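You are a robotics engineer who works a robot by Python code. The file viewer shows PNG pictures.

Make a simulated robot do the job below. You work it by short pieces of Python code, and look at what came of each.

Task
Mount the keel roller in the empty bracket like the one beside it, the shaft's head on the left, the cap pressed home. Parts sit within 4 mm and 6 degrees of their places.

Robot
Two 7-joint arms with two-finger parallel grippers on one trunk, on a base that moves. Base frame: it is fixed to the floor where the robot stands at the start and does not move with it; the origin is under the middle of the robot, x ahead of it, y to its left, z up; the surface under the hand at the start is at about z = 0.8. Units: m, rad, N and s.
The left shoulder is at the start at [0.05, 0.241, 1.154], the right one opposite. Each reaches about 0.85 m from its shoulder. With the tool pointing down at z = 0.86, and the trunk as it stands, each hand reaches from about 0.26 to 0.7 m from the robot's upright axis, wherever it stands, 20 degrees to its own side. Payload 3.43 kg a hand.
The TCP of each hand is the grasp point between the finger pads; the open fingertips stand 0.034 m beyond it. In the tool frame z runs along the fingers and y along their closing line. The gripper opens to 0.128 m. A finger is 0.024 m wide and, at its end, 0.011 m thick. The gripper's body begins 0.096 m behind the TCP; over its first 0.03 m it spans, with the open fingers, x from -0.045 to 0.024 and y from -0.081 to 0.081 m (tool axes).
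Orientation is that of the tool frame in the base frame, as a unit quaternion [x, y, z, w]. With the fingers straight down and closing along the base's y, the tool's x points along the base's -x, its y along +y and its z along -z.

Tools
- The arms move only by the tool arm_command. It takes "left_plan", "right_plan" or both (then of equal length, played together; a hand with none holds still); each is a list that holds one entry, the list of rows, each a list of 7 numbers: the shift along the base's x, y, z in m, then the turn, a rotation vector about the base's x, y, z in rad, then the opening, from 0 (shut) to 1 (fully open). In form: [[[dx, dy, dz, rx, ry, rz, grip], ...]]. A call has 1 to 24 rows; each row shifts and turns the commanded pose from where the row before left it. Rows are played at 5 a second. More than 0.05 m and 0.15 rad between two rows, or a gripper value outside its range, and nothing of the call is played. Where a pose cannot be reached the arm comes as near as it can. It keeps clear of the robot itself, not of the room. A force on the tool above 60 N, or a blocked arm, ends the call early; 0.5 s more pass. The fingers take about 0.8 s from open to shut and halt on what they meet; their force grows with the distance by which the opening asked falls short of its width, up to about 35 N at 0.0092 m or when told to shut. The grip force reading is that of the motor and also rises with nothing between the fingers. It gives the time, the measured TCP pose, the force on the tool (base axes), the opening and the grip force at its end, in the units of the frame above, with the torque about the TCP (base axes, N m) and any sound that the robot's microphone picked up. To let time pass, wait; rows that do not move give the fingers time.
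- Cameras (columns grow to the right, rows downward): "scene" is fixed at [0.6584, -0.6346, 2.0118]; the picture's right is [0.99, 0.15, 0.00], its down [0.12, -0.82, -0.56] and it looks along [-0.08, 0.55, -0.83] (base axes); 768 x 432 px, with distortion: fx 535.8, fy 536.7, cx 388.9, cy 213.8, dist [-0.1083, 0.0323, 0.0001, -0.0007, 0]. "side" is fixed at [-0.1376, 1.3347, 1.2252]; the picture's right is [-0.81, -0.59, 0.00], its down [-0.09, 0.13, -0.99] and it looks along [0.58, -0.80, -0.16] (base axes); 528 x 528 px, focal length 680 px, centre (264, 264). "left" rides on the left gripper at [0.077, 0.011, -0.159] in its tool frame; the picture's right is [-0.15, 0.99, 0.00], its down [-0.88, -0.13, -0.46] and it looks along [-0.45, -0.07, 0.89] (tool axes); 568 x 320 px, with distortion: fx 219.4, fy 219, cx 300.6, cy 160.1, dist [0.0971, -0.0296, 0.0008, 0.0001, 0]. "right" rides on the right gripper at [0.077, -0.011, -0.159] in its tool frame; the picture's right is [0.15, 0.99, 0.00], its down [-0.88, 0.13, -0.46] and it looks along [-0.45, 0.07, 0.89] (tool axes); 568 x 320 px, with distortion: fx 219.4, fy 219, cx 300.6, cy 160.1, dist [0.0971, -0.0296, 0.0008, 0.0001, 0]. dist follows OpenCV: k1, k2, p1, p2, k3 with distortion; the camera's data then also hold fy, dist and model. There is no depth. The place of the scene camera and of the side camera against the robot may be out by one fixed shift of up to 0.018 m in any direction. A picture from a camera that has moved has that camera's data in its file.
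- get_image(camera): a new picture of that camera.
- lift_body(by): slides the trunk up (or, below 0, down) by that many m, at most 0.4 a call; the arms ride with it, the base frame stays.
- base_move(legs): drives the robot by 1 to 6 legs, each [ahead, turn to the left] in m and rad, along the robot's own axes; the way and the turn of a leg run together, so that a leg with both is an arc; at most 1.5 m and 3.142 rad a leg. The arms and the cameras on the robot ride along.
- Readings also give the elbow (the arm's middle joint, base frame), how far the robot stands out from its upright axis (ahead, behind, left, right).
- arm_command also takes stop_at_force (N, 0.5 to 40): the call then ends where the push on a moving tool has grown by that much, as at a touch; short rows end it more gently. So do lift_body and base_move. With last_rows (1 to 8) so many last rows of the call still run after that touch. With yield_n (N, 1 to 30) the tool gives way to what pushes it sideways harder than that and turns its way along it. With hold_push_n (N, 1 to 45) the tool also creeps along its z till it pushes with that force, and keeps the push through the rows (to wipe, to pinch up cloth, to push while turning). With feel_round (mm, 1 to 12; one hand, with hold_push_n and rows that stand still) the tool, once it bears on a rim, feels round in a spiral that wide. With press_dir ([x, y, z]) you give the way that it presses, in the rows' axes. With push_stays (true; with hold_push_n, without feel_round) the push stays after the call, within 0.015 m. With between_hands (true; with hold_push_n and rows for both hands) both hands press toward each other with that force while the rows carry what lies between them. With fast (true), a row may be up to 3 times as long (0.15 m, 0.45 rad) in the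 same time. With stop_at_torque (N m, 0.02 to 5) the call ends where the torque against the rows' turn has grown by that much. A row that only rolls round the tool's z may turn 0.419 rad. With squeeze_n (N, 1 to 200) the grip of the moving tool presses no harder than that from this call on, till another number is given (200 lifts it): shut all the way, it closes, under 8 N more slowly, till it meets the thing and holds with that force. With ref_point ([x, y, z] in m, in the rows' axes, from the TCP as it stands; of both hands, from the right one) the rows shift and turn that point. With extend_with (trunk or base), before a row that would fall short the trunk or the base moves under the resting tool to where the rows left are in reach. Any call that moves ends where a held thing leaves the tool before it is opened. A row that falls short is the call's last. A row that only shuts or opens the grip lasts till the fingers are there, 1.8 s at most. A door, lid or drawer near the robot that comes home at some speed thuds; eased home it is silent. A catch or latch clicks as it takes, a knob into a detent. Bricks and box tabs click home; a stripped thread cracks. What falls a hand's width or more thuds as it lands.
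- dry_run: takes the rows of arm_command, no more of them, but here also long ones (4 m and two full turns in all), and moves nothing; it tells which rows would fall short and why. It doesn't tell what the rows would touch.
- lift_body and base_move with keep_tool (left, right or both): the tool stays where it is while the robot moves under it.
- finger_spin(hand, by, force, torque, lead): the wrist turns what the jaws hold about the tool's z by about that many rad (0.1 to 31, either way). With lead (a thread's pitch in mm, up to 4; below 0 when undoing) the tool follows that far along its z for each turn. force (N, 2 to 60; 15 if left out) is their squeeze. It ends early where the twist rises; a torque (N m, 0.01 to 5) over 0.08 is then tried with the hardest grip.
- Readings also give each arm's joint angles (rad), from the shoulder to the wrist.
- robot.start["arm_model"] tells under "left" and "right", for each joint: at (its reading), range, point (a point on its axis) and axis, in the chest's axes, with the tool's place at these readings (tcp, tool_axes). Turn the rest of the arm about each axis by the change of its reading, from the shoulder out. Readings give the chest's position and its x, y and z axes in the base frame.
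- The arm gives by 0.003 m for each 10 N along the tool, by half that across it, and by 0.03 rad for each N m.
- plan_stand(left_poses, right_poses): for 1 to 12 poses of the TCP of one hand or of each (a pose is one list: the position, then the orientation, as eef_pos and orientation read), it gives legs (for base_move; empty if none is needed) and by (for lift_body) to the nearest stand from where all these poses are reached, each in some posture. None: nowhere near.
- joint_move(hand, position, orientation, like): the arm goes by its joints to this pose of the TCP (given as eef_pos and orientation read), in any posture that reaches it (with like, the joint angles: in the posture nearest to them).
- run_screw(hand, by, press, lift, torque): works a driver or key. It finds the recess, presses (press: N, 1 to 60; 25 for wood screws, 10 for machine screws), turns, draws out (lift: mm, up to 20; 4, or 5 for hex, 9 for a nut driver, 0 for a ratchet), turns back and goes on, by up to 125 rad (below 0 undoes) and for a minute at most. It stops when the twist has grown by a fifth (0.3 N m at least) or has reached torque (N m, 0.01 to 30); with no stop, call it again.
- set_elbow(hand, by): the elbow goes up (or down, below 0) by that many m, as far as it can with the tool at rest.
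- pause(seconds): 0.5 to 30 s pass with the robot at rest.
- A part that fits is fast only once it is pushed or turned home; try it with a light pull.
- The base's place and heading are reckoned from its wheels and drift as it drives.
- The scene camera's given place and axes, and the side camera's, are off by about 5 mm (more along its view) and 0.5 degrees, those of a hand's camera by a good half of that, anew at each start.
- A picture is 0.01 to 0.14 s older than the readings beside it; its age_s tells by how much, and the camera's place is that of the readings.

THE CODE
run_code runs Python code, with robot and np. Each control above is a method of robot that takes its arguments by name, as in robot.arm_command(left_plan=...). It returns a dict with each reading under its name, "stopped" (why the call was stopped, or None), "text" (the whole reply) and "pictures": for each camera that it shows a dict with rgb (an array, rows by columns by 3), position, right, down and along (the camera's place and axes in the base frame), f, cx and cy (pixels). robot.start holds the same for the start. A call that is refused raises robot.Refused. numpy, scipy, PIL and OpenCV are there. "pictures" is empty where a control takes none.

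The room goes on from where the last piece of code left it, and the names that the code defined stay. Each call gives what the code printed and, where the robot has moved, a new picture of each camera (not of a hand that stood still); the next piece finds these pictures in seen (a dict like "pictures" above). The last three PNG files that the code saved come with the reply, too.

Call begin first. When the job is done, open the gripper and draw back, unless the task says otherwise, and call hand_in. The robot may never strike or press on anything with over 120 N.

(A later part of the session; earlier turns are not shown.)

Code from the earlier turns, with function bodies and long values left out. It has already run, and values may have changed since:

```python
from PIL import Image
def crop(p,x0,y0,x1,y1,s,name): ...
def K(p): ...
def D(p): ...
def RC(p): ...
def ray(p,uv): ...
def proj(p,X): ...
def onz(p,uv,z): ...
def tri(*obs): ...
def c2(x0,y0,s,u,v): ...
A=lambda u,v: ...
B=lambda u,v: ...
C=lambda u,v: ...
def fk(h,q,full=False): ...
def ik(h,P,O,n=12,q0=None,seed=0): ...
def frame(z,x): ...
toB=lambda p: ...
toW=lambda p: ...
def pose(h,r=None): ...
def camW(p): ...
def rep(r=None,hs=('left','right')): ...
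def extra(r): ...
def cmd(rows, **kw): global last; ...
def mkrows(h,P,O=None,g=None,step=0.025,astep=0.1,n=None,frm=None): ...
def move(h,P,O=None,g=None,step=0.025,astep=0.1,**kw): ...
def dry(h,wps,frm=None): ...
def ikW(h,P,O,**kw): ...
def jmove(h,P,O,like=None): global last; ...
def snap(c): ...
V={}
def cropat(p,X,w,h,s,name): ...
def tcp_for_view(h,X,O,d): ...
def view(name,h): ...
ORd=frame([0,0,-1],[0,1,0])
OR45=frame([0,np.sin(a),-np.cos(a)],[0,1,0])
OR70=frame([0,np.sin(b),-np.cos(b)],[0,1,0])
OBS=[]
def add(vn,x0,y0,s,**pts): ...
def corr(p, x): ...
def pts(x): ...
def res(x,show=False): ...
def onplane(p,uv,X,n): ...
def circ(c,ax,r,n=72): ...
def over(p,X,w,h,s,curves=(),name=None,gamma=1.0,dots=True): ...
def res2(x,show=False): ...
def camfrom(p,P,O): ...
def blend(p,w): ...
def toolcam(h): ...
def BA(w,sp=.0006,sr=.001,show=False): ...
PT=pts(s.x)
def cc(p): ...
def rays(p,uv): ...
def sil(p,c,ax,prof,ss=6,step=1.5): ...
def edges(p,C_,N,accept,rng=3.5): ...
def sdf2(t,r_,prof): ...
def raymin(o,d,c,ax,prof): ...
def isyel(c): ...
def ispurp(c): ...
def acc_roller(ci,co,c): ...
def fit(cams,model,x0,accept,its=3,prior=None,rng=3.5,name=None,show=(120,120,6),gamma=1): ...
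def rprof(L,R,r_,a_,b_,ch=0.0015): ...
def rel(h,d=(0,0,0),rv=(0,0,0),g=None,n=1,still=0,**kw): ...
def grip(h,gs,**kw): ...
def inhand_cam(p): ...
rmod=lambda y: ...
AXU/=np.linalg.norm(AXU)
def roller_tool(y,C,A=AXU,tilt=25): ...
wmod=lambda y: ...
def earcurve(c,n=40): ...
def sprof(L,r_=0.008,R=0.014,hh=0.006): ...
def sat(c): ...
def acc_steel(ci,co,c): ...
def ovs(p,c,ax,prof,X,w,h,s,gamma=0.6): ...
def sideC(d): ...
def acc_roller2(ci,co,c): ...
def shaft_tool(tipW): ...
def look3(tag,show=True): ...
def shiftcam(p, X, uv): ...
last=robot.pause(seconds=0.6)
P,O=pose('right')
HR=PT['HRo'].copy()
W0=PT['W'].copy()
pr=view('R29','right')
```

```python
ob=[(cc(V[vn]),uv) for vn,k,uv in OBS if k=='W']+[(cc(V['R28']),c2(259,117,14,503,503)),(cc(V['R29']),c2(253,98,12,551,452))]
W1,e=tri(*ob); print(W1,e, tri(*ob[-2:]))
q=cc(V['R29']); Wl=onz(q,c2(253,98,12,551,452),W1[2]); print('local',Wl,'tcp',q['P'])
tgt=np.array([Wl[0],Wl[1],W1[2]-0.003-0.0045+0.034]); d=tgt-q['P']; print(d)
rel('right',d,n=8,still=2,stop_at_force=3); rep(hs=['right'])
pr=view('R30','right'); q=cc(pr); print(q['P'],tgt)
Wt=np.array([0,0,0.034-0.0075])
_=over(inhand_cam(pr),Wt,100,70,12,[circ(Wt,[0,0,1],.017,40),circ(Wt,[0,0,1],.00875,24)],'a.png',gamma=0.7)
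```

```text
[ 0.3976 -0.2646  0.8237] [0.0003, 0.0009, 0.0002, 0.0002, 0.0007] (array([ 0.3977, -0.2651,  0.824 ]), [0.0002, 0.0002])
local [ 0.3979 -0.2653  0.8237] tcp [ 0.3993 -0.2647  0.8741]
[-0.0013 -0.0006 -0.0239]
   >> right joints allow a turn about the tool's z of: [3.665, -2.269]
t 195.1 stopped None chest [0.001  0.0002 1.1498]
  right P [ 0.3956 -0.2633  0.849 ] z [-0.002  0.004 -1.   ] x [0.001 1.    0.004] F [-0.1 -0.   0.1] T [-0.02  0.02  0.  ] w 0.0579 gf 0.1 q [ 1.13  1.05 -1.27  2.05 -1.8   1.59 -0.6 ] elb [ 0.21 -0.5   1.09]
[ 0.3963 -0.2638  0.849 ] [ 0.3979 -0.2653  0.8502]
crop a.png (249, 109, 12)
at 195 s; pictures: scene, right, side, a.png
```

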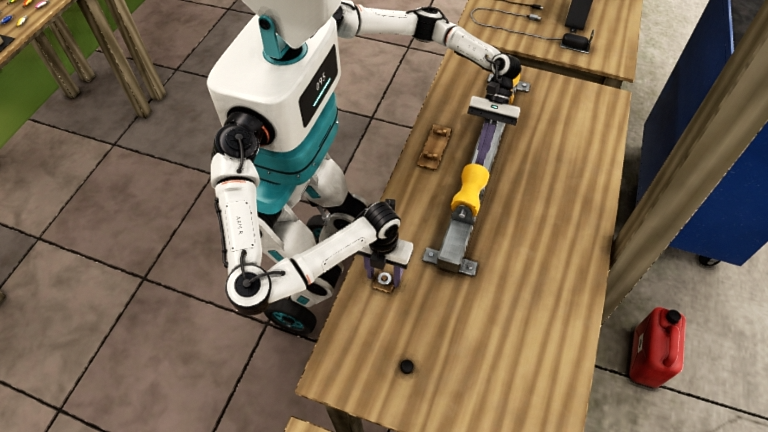

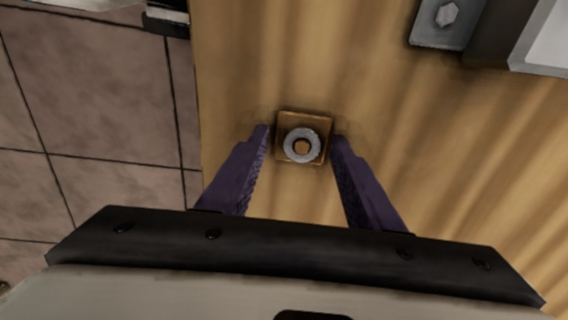

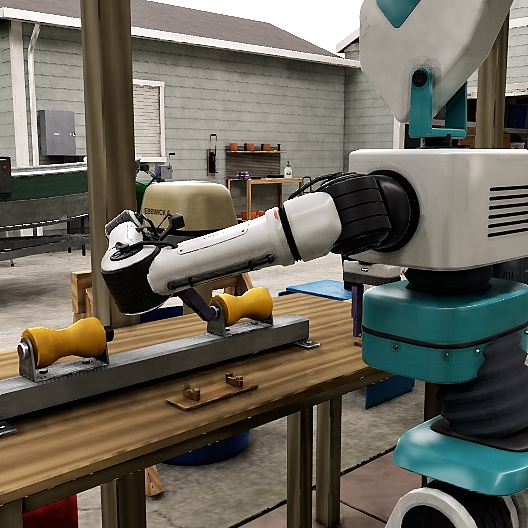

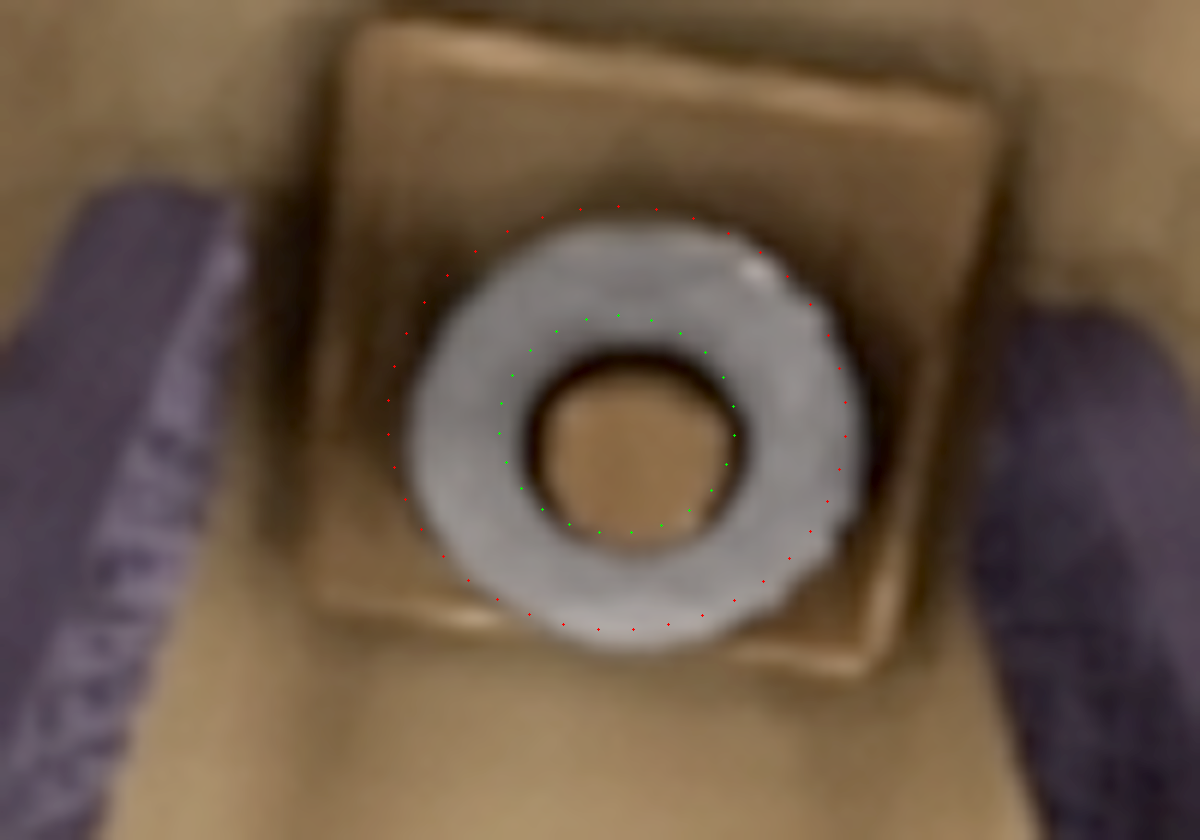

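```python
rel('right',[0.0017,-0.001,0.0012],still=2); rep(hs=['right'])
grip('right',[0.36,0.31,0.28,0.255,0.22,0.1,0,0]); rep(hs=['right'])
pg=view('R31','right')
rel('right',[0,0,0.012],n=6,still=1); rep(hs=['right'])
rel('right',[0,0,0.04],n=4,still=2); rep(hs=['right'])
pr=view('R32','right')
ims=[over(inhand_cam(k),Wt,70,70,12,[circ(Wt,[0,0,1],.017,40),circ(Wt,[0,0,1],.00875,24)],gamma=0.7) for k in (pg,pr)]
Image.fromarray(np.hstack(ims)).save('a.png')
```

```text
>> right joints allow a turn about the tool's z of: [3.665, -2.269]
t 195.8 stopped None chest [0.001  0.0002 1.1498]
  right P [ 0.3983 -0.2658  0.8516] z [-0.     0.003 -1.   ] x [0.001 1.    0.003] F [ 0.   0.  -0.6] T [-0.02  0.02 -0.01] w 0.0579 gf 0.0 q [ 1.13  1.05 -1.27  2.04 -1.79  1.59 -0.61] elb [ 0.21 -0.5   1.08]
   >> right joints allow a turn about the tool's z of: [3.665, -2.269]
t 198.4 stopped None chest [0.001  0.0002 1.1498]
  right P [ 0.3986 -0.2656  0.8516] z [-0.007  0.001 -1.   ] x [0.001 1.    0.001] F [-0.6  0.1  0.3] T [0. 0. 0.] w 0.0326 gf 34.2 q [ 1.14  1.04 -1.27  2.03 -1.79  1.6  -0.61] elb [ 0.21 -0.5   1.08]
   >> right joints allow a turn about the tool's z of: [3.665, -2.269]
t 200.0 stopped None chest [0.001  0.0002 1.1498]
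  right P [ 0.3995 -0.2664  0.8634] z [-0.007  0.001 -1.   ] x [0.001 1.    0.001] F [ 0.3  0.1 -0.1] T [-0.01 -0.01  0.01] w 0.0326 gf 34.2 q [ 1.16  1.05 -1.25  2.04 -1.76  1.63 -0.61] elb [ 0.21 -0.5   1.09]
   >> right joints allow a turn about the tool's z of: [3.665, -2.269]
t 201.2 stopped None chest [0.001  0.0002 1.1498]
  right P [ 0.3988 -0.2657  0.9029] z [-0.01  0.   -1.  ] x [0.001 1.    0.   ] F [-0.9 -0.9 -0.2] T [-0.02 -0.04  0.  ] w 0.0326 gf 33.9 q [ 1.23  1.05 -1.2   2.05 -1.68  1.72 -0.6 ] elb [ 0.22 -0.5   1.1 ]
crop None (264, 109, 12)
crop None (264, 109, 12)
at 201 s; pictures: scene, right, side, a.png
```

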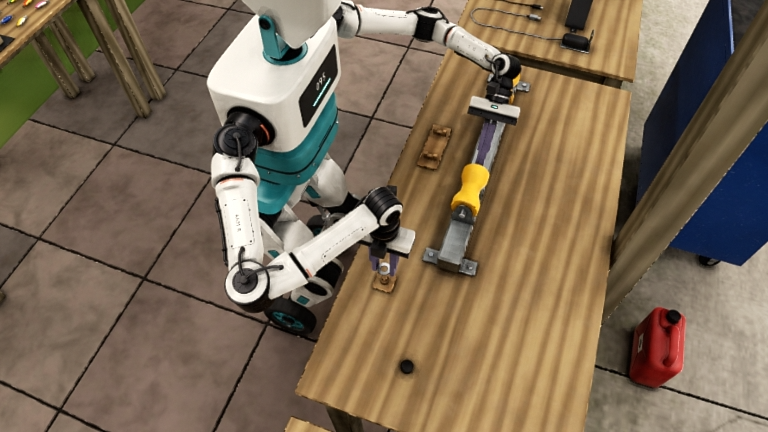

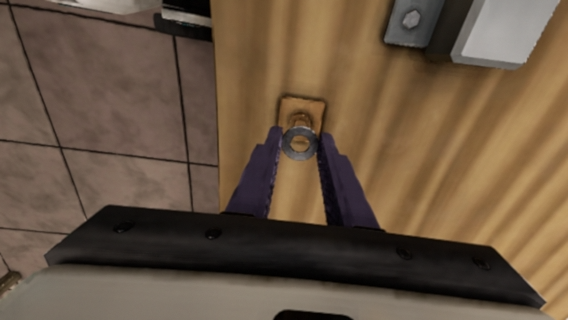

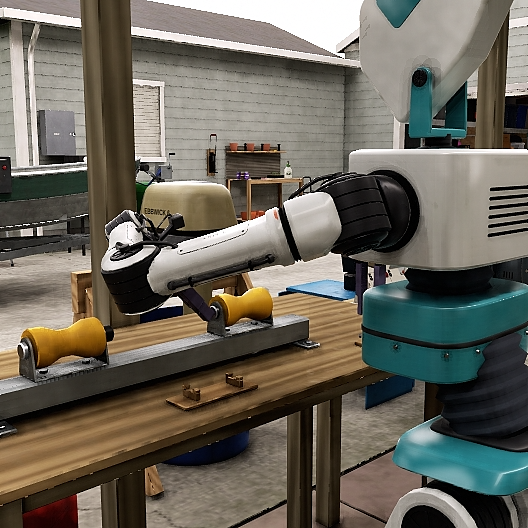

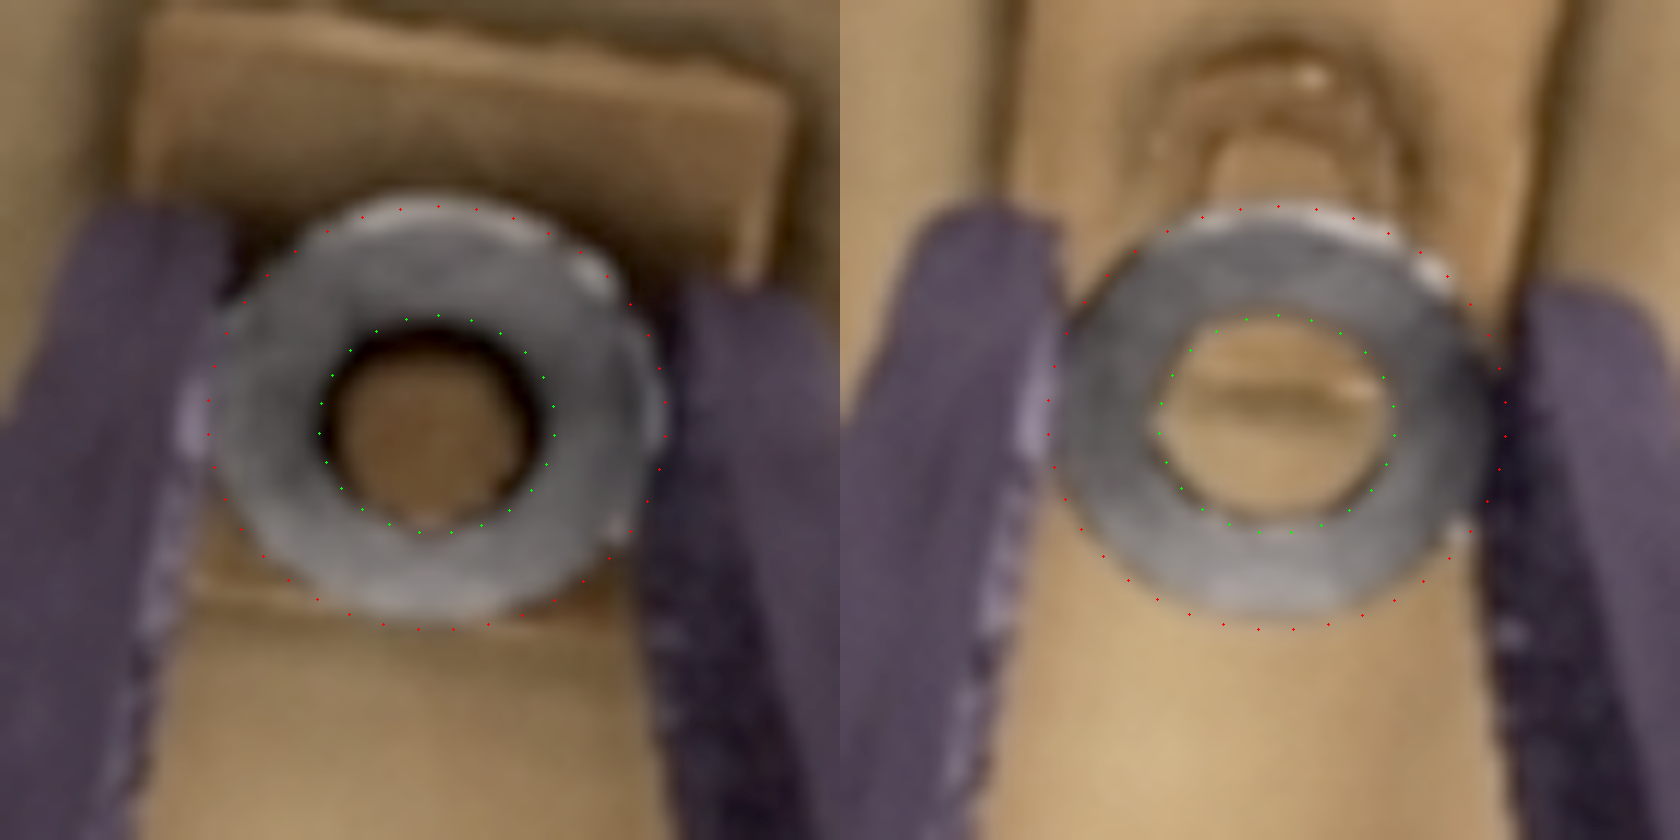

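```python
q=cc(V['R27']); print('beam end',onz(q,(298,151),0.860))
OH=frame(AXU,[0,0,1]); TIP=np.array([0.5372,-0.0816,0.9095])
w_t=np.array([-0.0002,-0.0003,0.031])  # washer's leading face in tool
PH=TIP-0.02*AXU-OH@w_t; print(PH)
dry('right',[([0.47,-0.24,0.97],OR70),(PH+[0,-0.02,0.025],OH),(PH,OH),(PH+0.035*AXU,OH)])
move('right',[0.47,-0.24,0.97],OR70,astep=0.08)
move('right',PH+[0,-0.03,0.02],OH,astep=0.08); 
move('right',PH+[0,-0.012,0.0],OH,step=0.008); rel('right',0.012*AXU,n=3,still=2); rep()
pr=view('R33','right'); q=cc(pr); print('washer by hand',q['P']+q['O']@w_t)
wc=q['P']+q['O']@(w_t-[0,0,.003])
_=over(q,TIP-[0,.01,0],90,80,12,[circ(wc,q['O'][:,2],.017,40),circ(TIP,AXU,.0065,24),circ(HR,AXU,.008,24),earcurve(HR)],'a.png',gamma=0.7)
```

```text
beam end [ 0.5411 -0.1826  0.86  ]
[ 0.5373 -0.1326  0.9097]
every row is in reach
   >> right joints allow a turn about the tool's z of: [4.712, -1.571]
   >> right joints allow a turn about the tool's z of: [5.236, -1.396]
   >> right joints allow a turn about the tool's z of: [5.236, -1.396]
   >> right joints allow a turn about the tool's z of: [5.236, -1.396]
t 209.0 stopped None chest [0.0006 0.0005 1.1533]
  left P [0.5382 0.1155 0.9262] z [-0.004 -0.702 -0.712] x [-0.003 -0.712  0.702] F [-0.4  2.3  0.1] T [0.01 0.01 0.01] w 0.0 gf 26.1 q [ 1.14  0.7  -1.07  1.39 -1.27  1.29 -1.05] elb [0.28 0.43 1.06]
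  right P [ 0.5367 -0.1343  0.912 ] z [0.004 1.    0.002] x [ 0.004 -0.002  1.   ] F [-0.4 -0.2 -1.2] T [ 0.   -0.01  0.02] w 0.0326 gf 33.6 q [ 0.79  0.63 -0.87  0.99 -0.56  1.38 -1.76] elb [ 0.25 -0.41  0.98]
washer by hand [ 0.5366 -0.1023  0.912 ]
crop a.png (254, 100, 12)
at 209 s; pictures: scene, right, side, a.png
```

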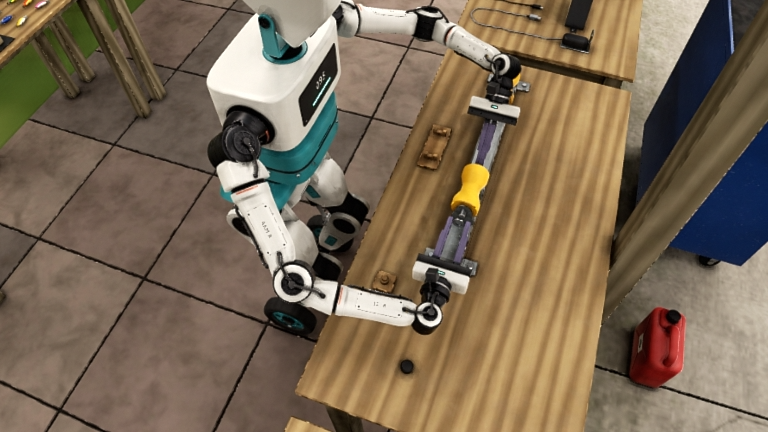

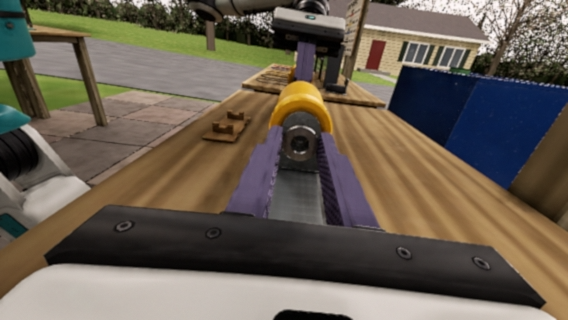

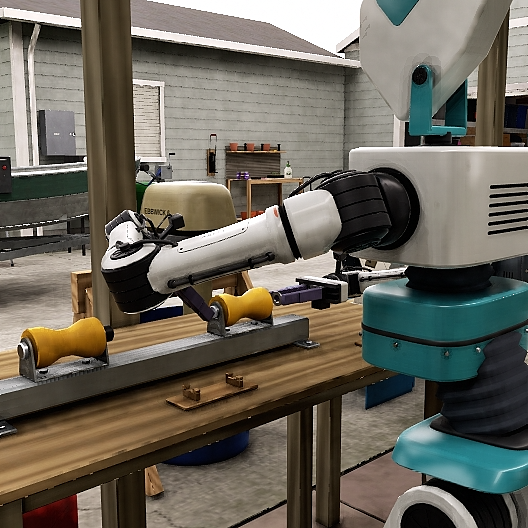

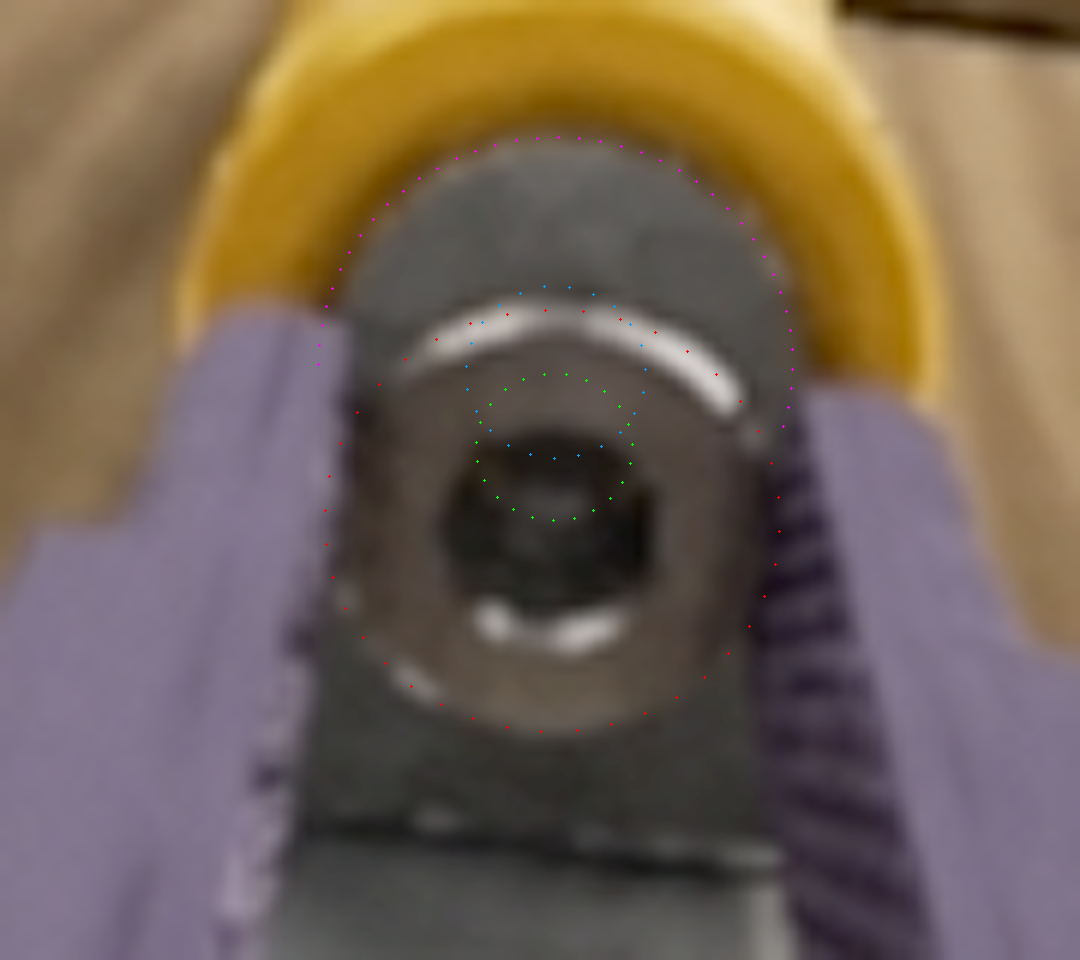

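```python
w_t=np.array([-0.0009,-0.0003,0.031])
def lookw(tag):
    pr=view(tag,'right'); q=cc(pr); print('washer by hand',q['P']+q['O']@w_t,'tip',TIP)
    wc=q['P']+q['O']@(w_t-[0,0,.003])
    a1=over(q,TIP-[0,.005,0],70,76,12,[circ(wc,q['O'][:,2],.017,40),circ(TIP,AXU,.0065,24),earcurve(HR)],gamma=0.6)
    a2=over(q,TIP-[0,.005,0],70,76,12,[],gamma=0.6)
    Image.fromarray(np.hstack([a1,a2])).save('a.png')
    _=over(sideC(snap('side')),TIP-[0,.01,0],60,40,16,[circ(wc,q['O'][:,2],.017,30),circ(TIP,AXU,.008,20)],'b.png',gamma=0.7)
rel('right',[0.0006,0.0165,-0.0016],n=5,still=2,stop_at_force=2); rep(hs=['right'])
lookw('R34')
```

```text
>> right joints allow a turn about the tool's z of: [5.236, -1.396]
t 210.6 stopped None chest [0.0006 0.0005 1.1533]
  right P [ 0.5364 -0.1173  0.9106] z [0.004 1.    0.002] x [ 0.004 -0.002  1.   ] F [ 0.9 -0.5 -1.2] T [-0.04  0.   -0.02] w 0.0326 gf 34.2 q [ 0.79  0.61 -0.87  1.   -0.57  1.34 -1.76] elb [ 0.25 -0.4   0.98]
washer by hand [ 0.5365 -0.0856  0.9084] tip [ 0.5372 -0.0816  0.9095]
crop None (265, 104, 12)
crop None (265, 104, 12)
crop b.png (242, 280, 16)
at 211 s; pictures: scene, right, side, a.png, b.png
```

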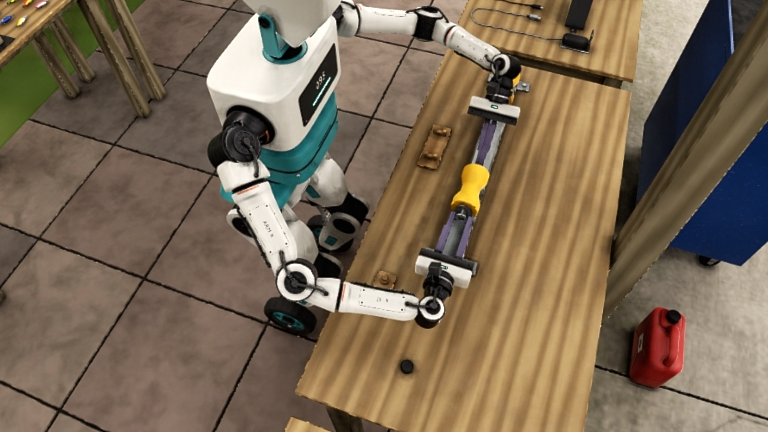

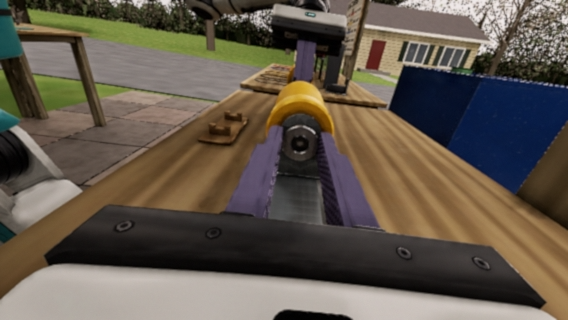

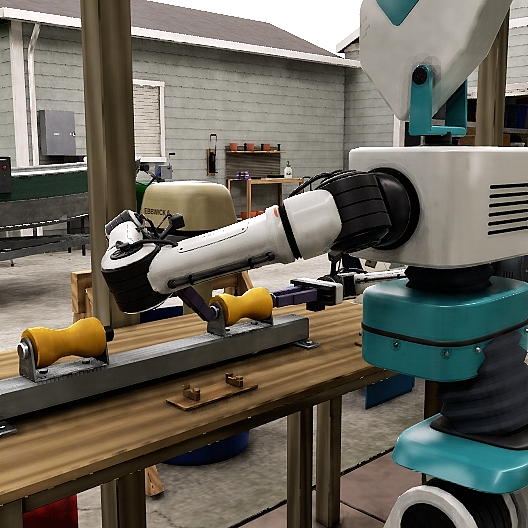

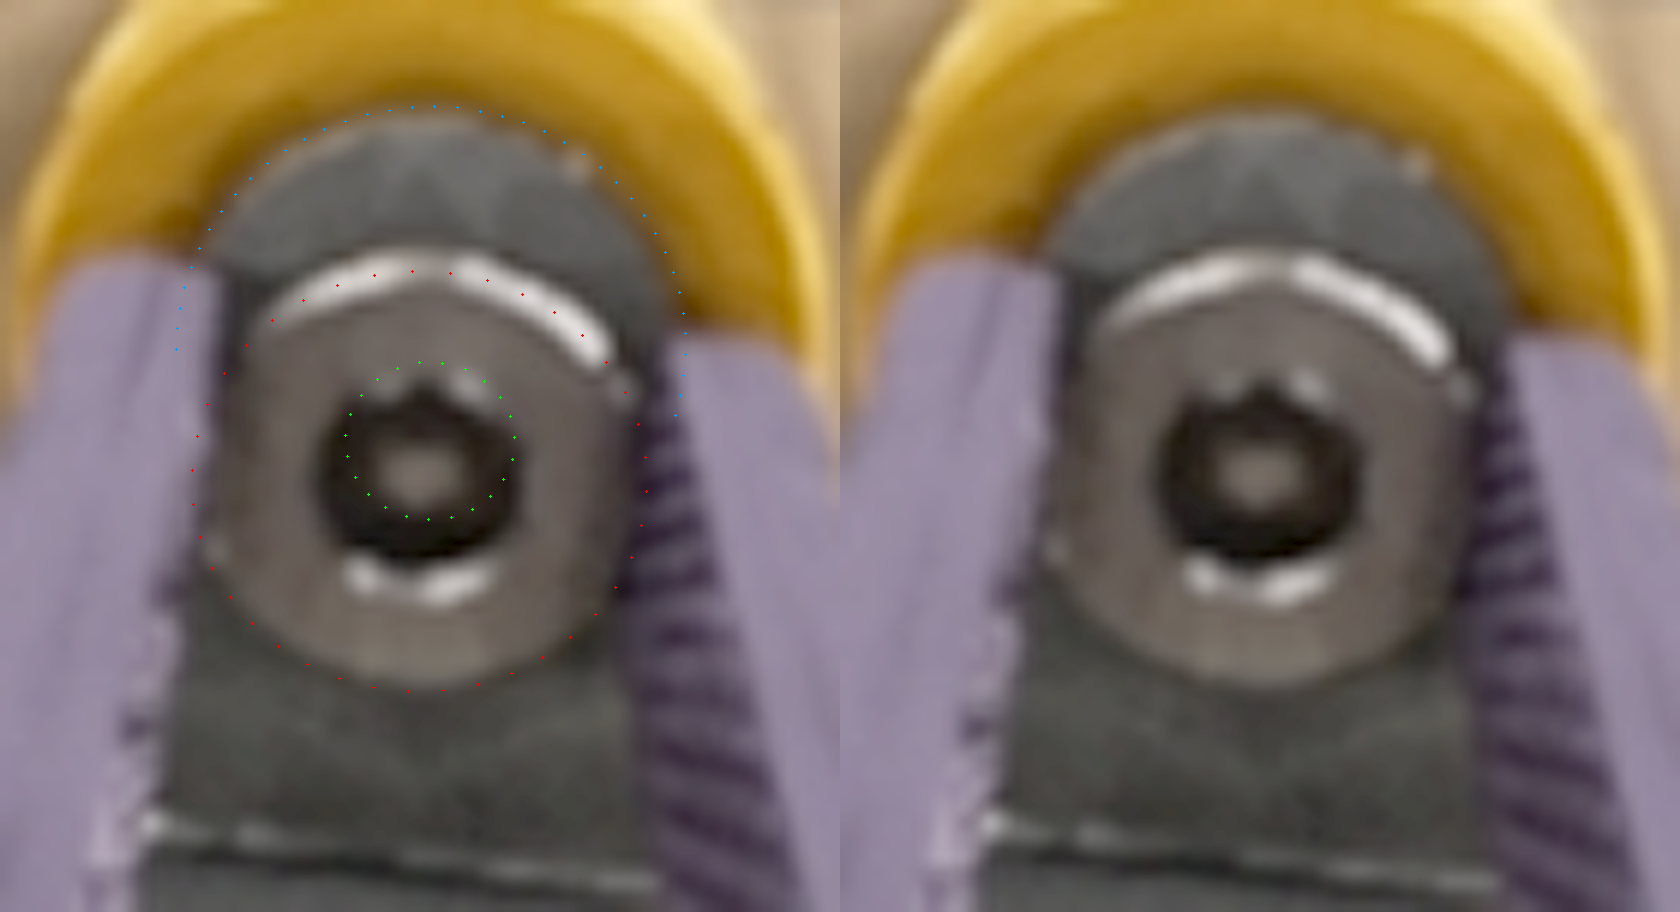

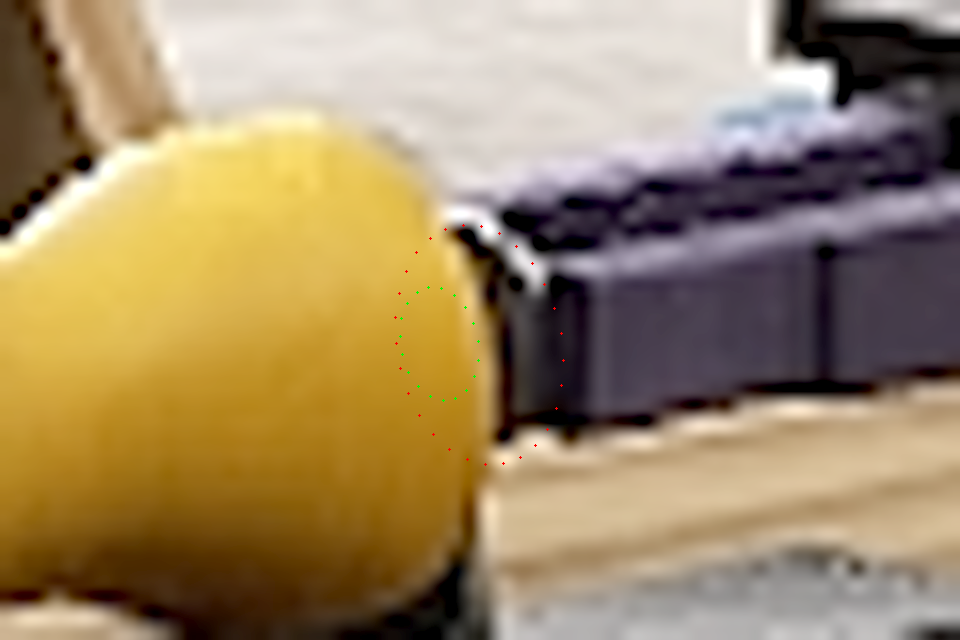

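```python
rel('right',0.009*AXU+[0.0003,0,0],n=9,still=2,stop_at_force=2.5); rep()
if not last['stopped']:
    rel('right',0.011*AXU,n=10,still=2,stop_at_force=2.5); rep()
lookw('R35')
```

```text
>> right joints allow a turn about the tool's z of: [5.236, -1.396]
t 213.0 stopped None chest [0.0006 0.0005 1.1533]
  left P [0.5382 0.1155 0.9262] z [-0.004 -0.702 -0.712] x [-0.003 -0.712  0.702] F [ 0.2  0.7 -0.5] T [0.01 0.04 0.02] w 0.0 gf 26.2 q [ 1.14  0.7  -1.07  1.39 -1.27  1.29 -1.05] elb [0.28 0.43 1.06]
  right P [ 0.538  -0.1075  0.9097] z [0.004 1.    0.002] x [ 0.004 -0.002  1.   ] F [-0.8 -0.8 -0.7] T [-0.01 -0.    0.01] w 0.0326 gf 33.8 q [ 0.78  0.6  -0.87  1.01 -0.58  1.32 -1.76] elb [ 0.25 -0.4   0.97]
   >> right joints allow a turn about the tool's z of: [5.236, -1.396]
   >> stopped in row 10 (right hand): the force on the tool changed by as much as was asked; the commanded pose now lies on the row's line, as far along as the tool got
t 215.4 stopped stopped in row 10 (right hand): the force on the tool changed by as much as was asked; the commanded pose now lies on the row's line, as far along as the tool got chest [0.0005 0.0004 1.1533]
  left P [0.5382 0.1155 0.9264] z [-0.005 -0.703 -0.711] x [-0.003 -0.711  0.703] F [0.1 0.7 0. ] T [ 0.01  0.01 -0.01] w 0.0 gf 26.5 q [ 1.14  0.7  -1.07  1.39 -1.27  1.29 -1.05] elb [0.28 0.43 1.06]
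  right P [ 0.5369 -0.0996  0.9094] z [0.006 1.    0.001] x [ 0.006 -0.001  1.   ] F [ 0.1 -1.1  0.6] T [-0.02 -0.02  0.06] w 0.0326 gf 34.0 q [ 0.78  0.58 -0.88  1.03 -0.58  1.3  -1.75] elb [ 0.25 -0.4   0.97]
washer by hand [ 0.5368 -0.0681  0.9078] tip [ 0.5372 -0.0816  0.9095]
crop None (265, 111, 12)
crop None (265, 111, 12)
crop b.png (242, 280, 16)
at 215 s; pictures: scene, right, side, a.png, b.png
```

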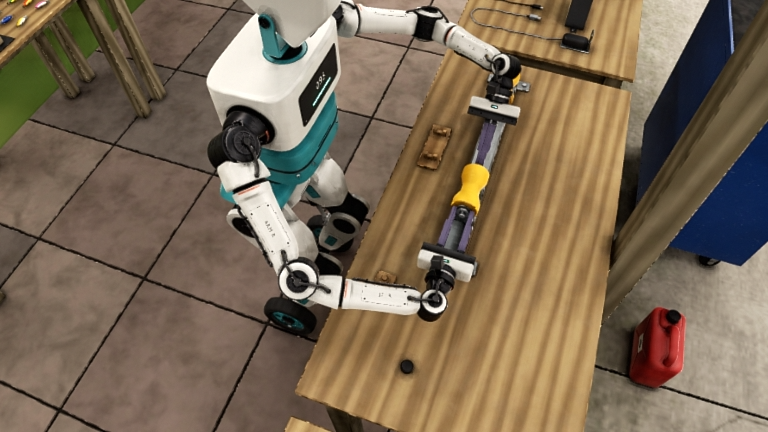

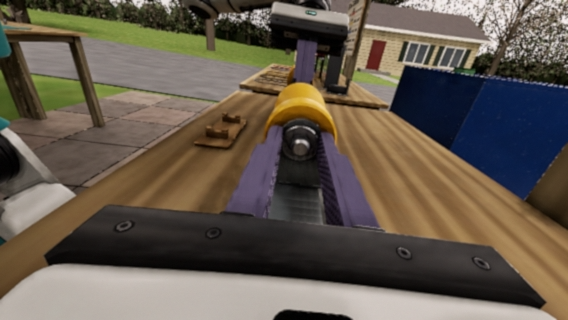

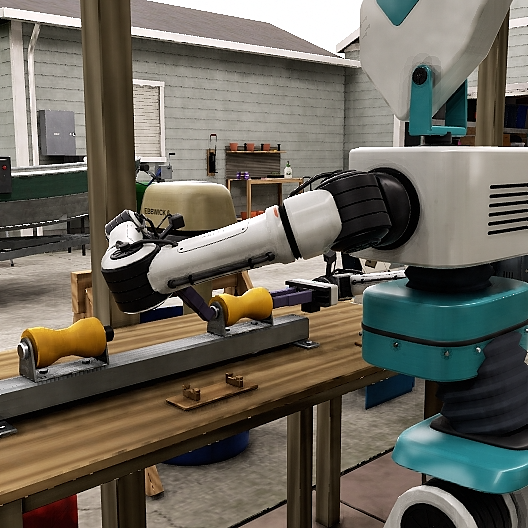

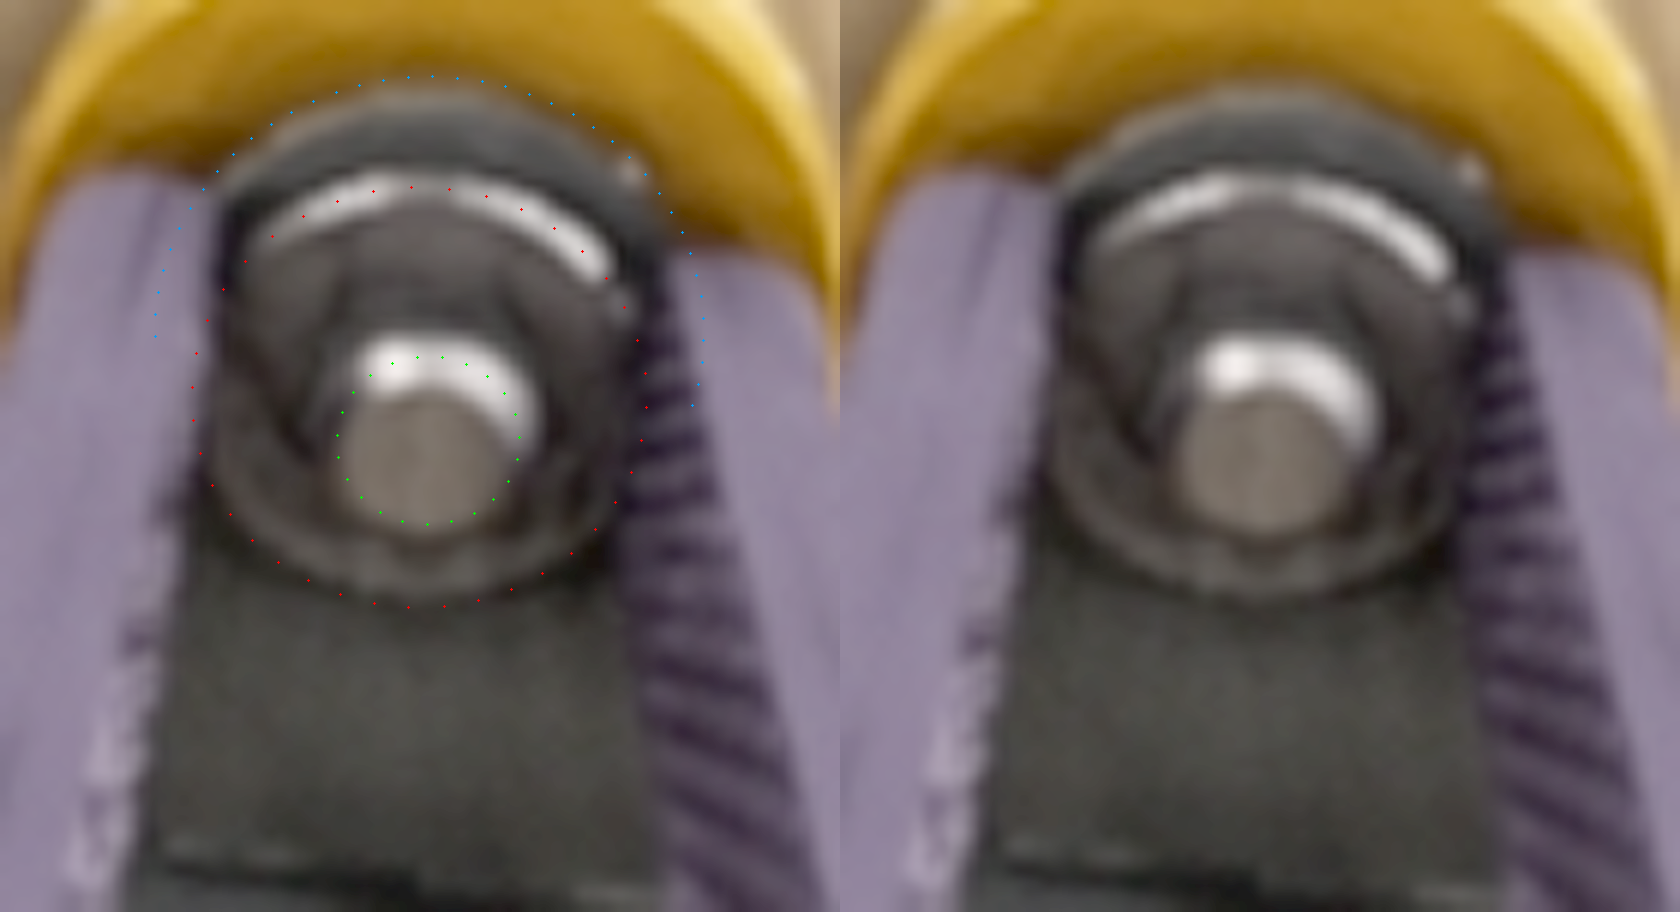

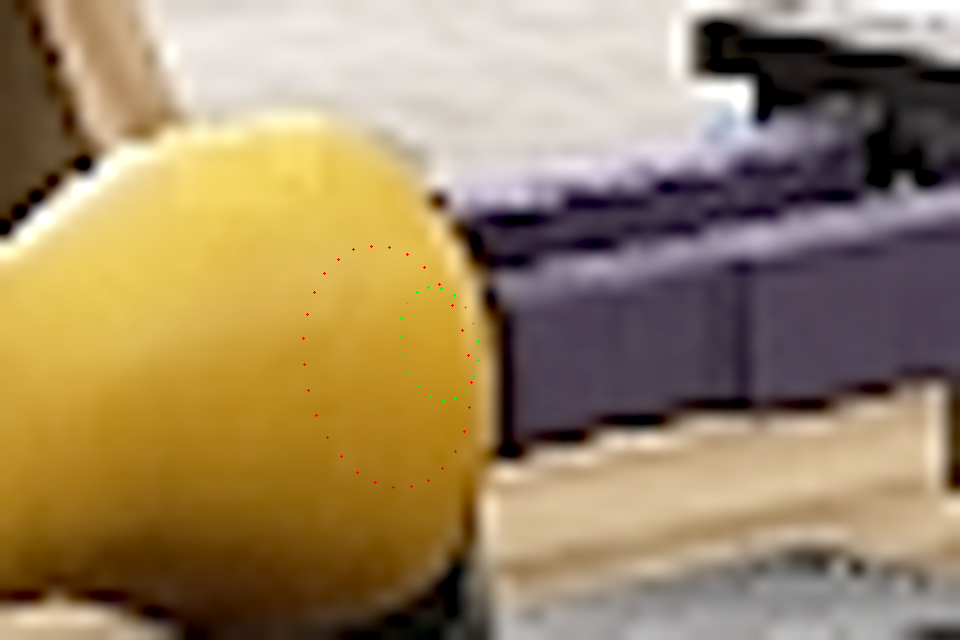

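```python
rel('right',-0.001*AXU,still=1)
grip('right',[0.255,0.28,0.32,0.36,0.36]); rep(hs=['right'])
rel('right',-0.013*AXU,n=4,still=1)
grip('right',[0.25,0.17,0.17]); rep(hs=['right'])
pr=view('R36','right')
rel('right',0.014*AXU,n=14,still=2,stop_at_force=3); rep()
pr2=view('R37','right')
rel('right',-0.02*AXU,n=5,still=1); grip('right',[0.3,0.45]); rel('right',still=1); rep(hs=['right'])
pr3=view('R38','right')
Image.fromarray(np.hstack([over(cc(k),TIP-[0,.005,0],60,76,10,[circ(TIP,AXU,.0065,16)],gamma=0.6) for k in (pr,pr2,pr3)])).save('a.png')
```

```text
>> right joints allow a turn about the tool's z of: [5.236, -1.396]
   >> right joints allow a turn about the tool's z of: [5.236, -1.396]
t 217.6 stopped None chest [0.0006 0.0004 1.1533]
  right P [ 0.5359 -0.1005  0.9093] z [0.003 1.    0.003] x [ 0.005 -0.003  1.   ] F [ 0.1 -0.2  0.1] T [-0.01 -0.    0.  ] w 0.0456 gf 0.2 q [ 0.78  0.59 -0.88  1.03 -0.58  1.3  -1.75] elb [ 0.25 -0.4   0.97]
   >> right joints allow a turn about the tool's z of: [5.236, -1.396]
   >> right joints allow a turn about the tool's z of: [5.236, -1.396]
t 220.3 stopped None chest [0.0005 0.0004 1.1533]
  right P [ 0.5365 -0.1139  0.9114] z [0.003 1.    0.003] x [ 0.005 -0.003  1.   ] F [-0.9  0.4  0.8] T [-0.03  0.   -0.01] w 0.0217 gf 0.0 q [ 0.78  0.61 -0.87  1.02 -0.58  1.33 -1.75] elb [ 0.25 -0.41  0.98]
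   >> right joints allow a turn about the tool's z of: [5.236, -1.396]
   >> stopped in row 14 (right hand): the force on the tool changed by as much as was asked; the commanded pose now lies on the row's line, as far along as the tool got
t 223.6 stopped stopped in row 14 (right hand): the force on the tool changed by as much as was asked; the commanded pose now lies on the row's line, as far along as the tool got chest [0.0005 0.0004 1.1533]
  left P [0.5383 0.1156 0.9263] z [-0.003 -0.704 -0.71 ] x [-0.002 -0.71   0.704] F [ 0.2 -0.5  0.7] T [ 0.03  0.01 -0.01] w 0.0 gf 26.3 q [ 1.14  0.7  -1.07  1.39 -1.27  1.29 -1.05] elb [0.28 0.43 1.06]
  right P [ 0.5375 -0.1023  0.9113] z [0.003 1.    0.003] x [ 0.005 -0.003  1.   ] F [-0.4 -1.2 -0.4] T [-0.02  0.03  0.02] w 0.0217 gf 0.0 q [ 0.78  0.59 -0.87  1.03 -0.58  1.3  -1.75] elb [ 0.25 -0.4   0.98]
   >> right joints allow a turn about the tool's z of: [5.236, -1.396]
   >> right joints allow a turn about the tool's z of: [5.236, -1.396]
   >> right joints allow a turn about the tool's z of: [5.236, -1.396]
t 226.5 stopped None chest [0.0005 0.0004 1.1533]
  right P [ 0.5392 -0.1227  0.9111] z [0.001 1.    0.005] x [ 0.005 -0.005  1.   ] F [ 0.4 -0.4  0.1] T [-0.02 -0.04  0.  ] w 0.0577 gf 0.0 q [ 0.79  0.61 -0.86  0.99 -0.58  1.36 -1.76] elb [ 0.25 -0.41  0.98]
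crop None (270, 108, 10)
crop None (270, 113, 10)
crop None (267, 102, 10)
at 227 s; pictures: scene, right, side, a.png
```

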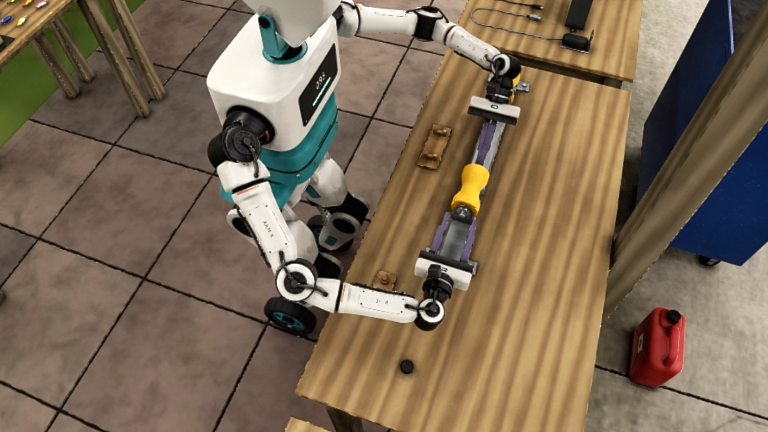

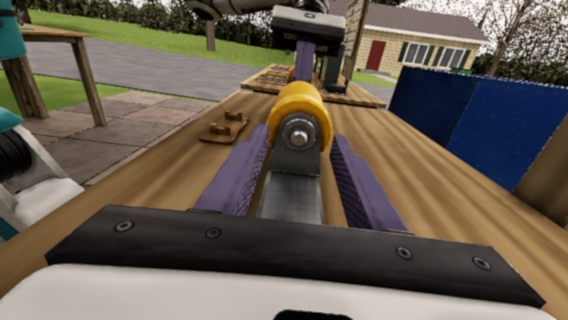

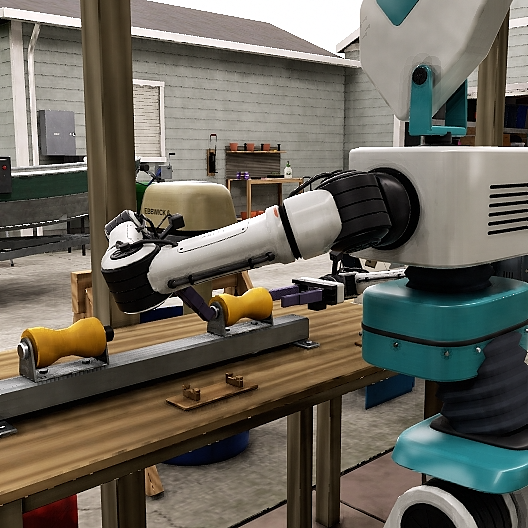

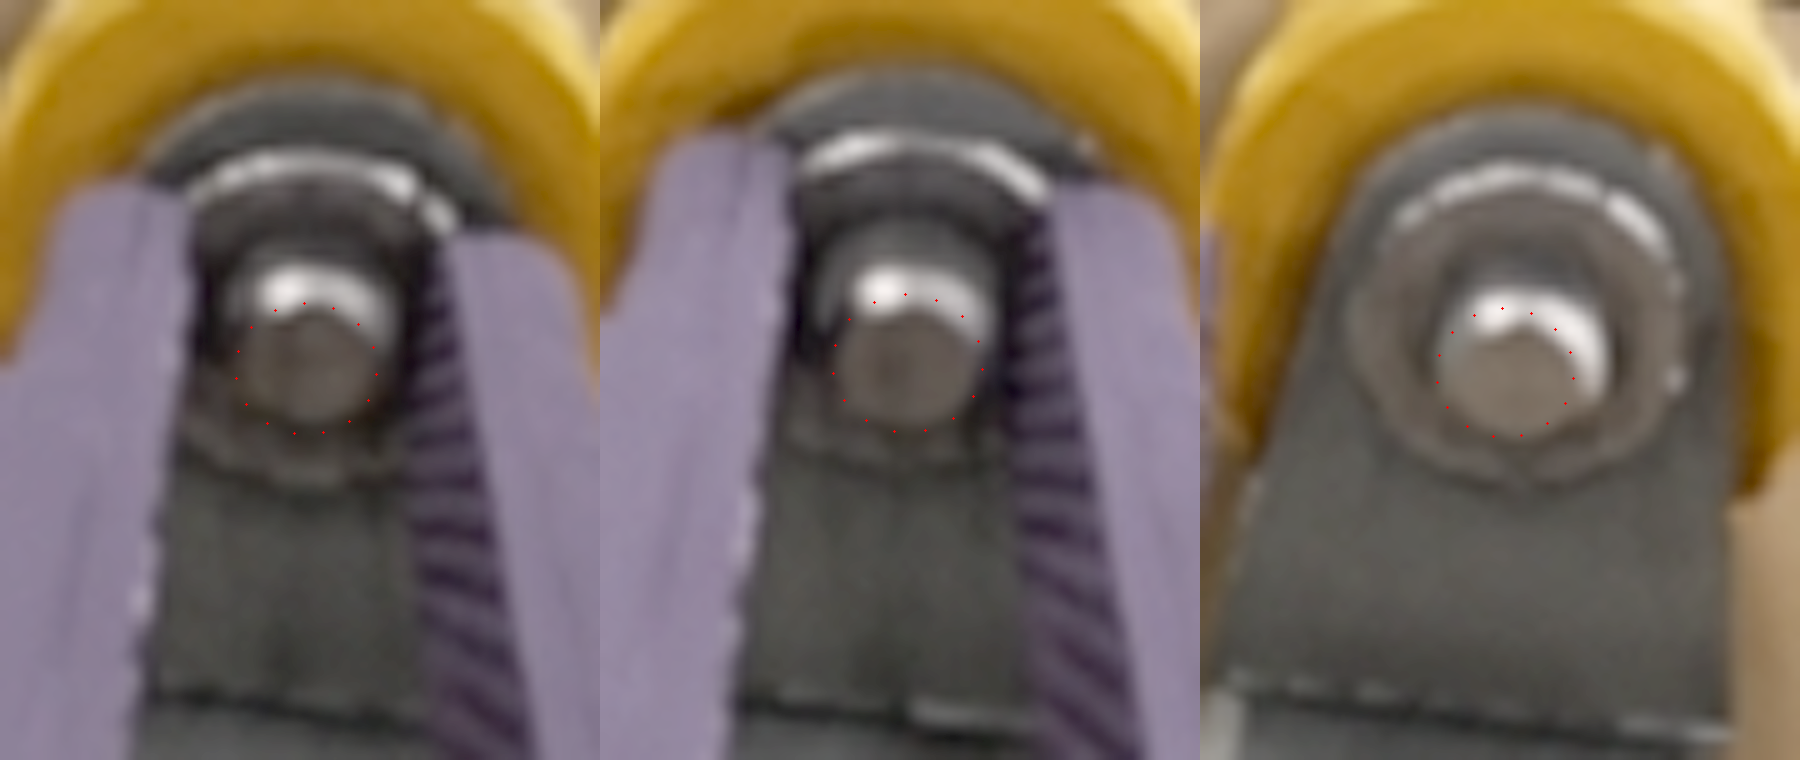

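```python
rel('right',[0,-0.03,0.03],n=3)
move('right',[0.53,-0.30,0.95],OR45)
move('right',[0.519,-0.485,0.885],OR45); rel('right',still=1); rep(hs=['right'])
pa=view('R39','right')
move('right',[0.519,-0.454,0.875],ORd,step=0.015); rel('right',still=1); rep(hs=['right'])
pb=view('R40','right')
def cprof(R,Hh,ch=0.003): return [(0,R),(Hh-ch,R),(Hh,R-ch)]
def acc_cap(ci,co,c): return ci.mean()<70 and sat(ci)<0.45 and co.mean()-ci.mean()>25 and not ispurp(co)
C0=onz(cc(V['R2']),c2(249,81,9,349,450),0.819); print(C0)
xc=fit([cc(pa),cc(pb),cc(V['R2'])],lambda y:(y[:3],[0,0,1],cprof(y[3],y[4])),[C0[0],C0[1],0.8015,0.0145,0.018],acc_cap,its=3,name='a.png',show=(50,50,12),gamma=0.5,prior=[.01,.01,.001,.002,.002])
```

```text
>> right joints allow a turn about the tool's z of: [5.236, -1.396]
   >> right joints allow a turn about the tool's z of: [4.538, -1.571]
   >> right hand out of reach, approached as far as the arm can: row 8 (row 8: joint 4 at its end (1 is at the shoulder); short by 0.026 m and 0.0 rad)
   >> right joints allow a turn about the tool's z of: [5.061, -0.873]
   >> right joints allow a turn about the tool's z of: [5.061, -0.873]
t 232.2 stopped None chest [0.0014 0.0003 1.1548]
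  right P [ 0.5199 -0.4579  0.8948] z [ 0.002  0.705 -0.709] x [-0.003  0.709  0.705] F [-0.3 -0.3  0.8] T [ 0.02 -0.02 -0.01] w 0.0577 gf 0.1 q [ 1.37  0.7  -1.12  0.04 -1.26  1.9  -2.17] elb [ 0.3  -0.42  1.11]
   >> right joints allow a turn about the tool's z of: [4.363, -1.571]
   >> right joints allow a turn about the tool's z of: [4.363, -1.571]
t 235.0 stopped None chest [0.0012 0.0004 1.1552]
  right P [ 0.5194 -0.4547  0.8738] z [ 0.003  0.    -1.   ] x [0.001 1.    0.   ] F [0.1 0.1 0.6] T [0.06 0.03 0.03] w 0.0577 gf 0.0 q [ 1.28  1.04 -1.27  1.27 -1.72  1.57 -1.36] elb [ 0.22 -0.5   1.11]
[ 0.5222 -0.4561  0.819 ]
n [28, 14, 26] med 0.31 x [ 0.5219 -0.4555  0.8014  0.0156  0.0147]
at 235 s; pictures: scene, right, side, a.png
```

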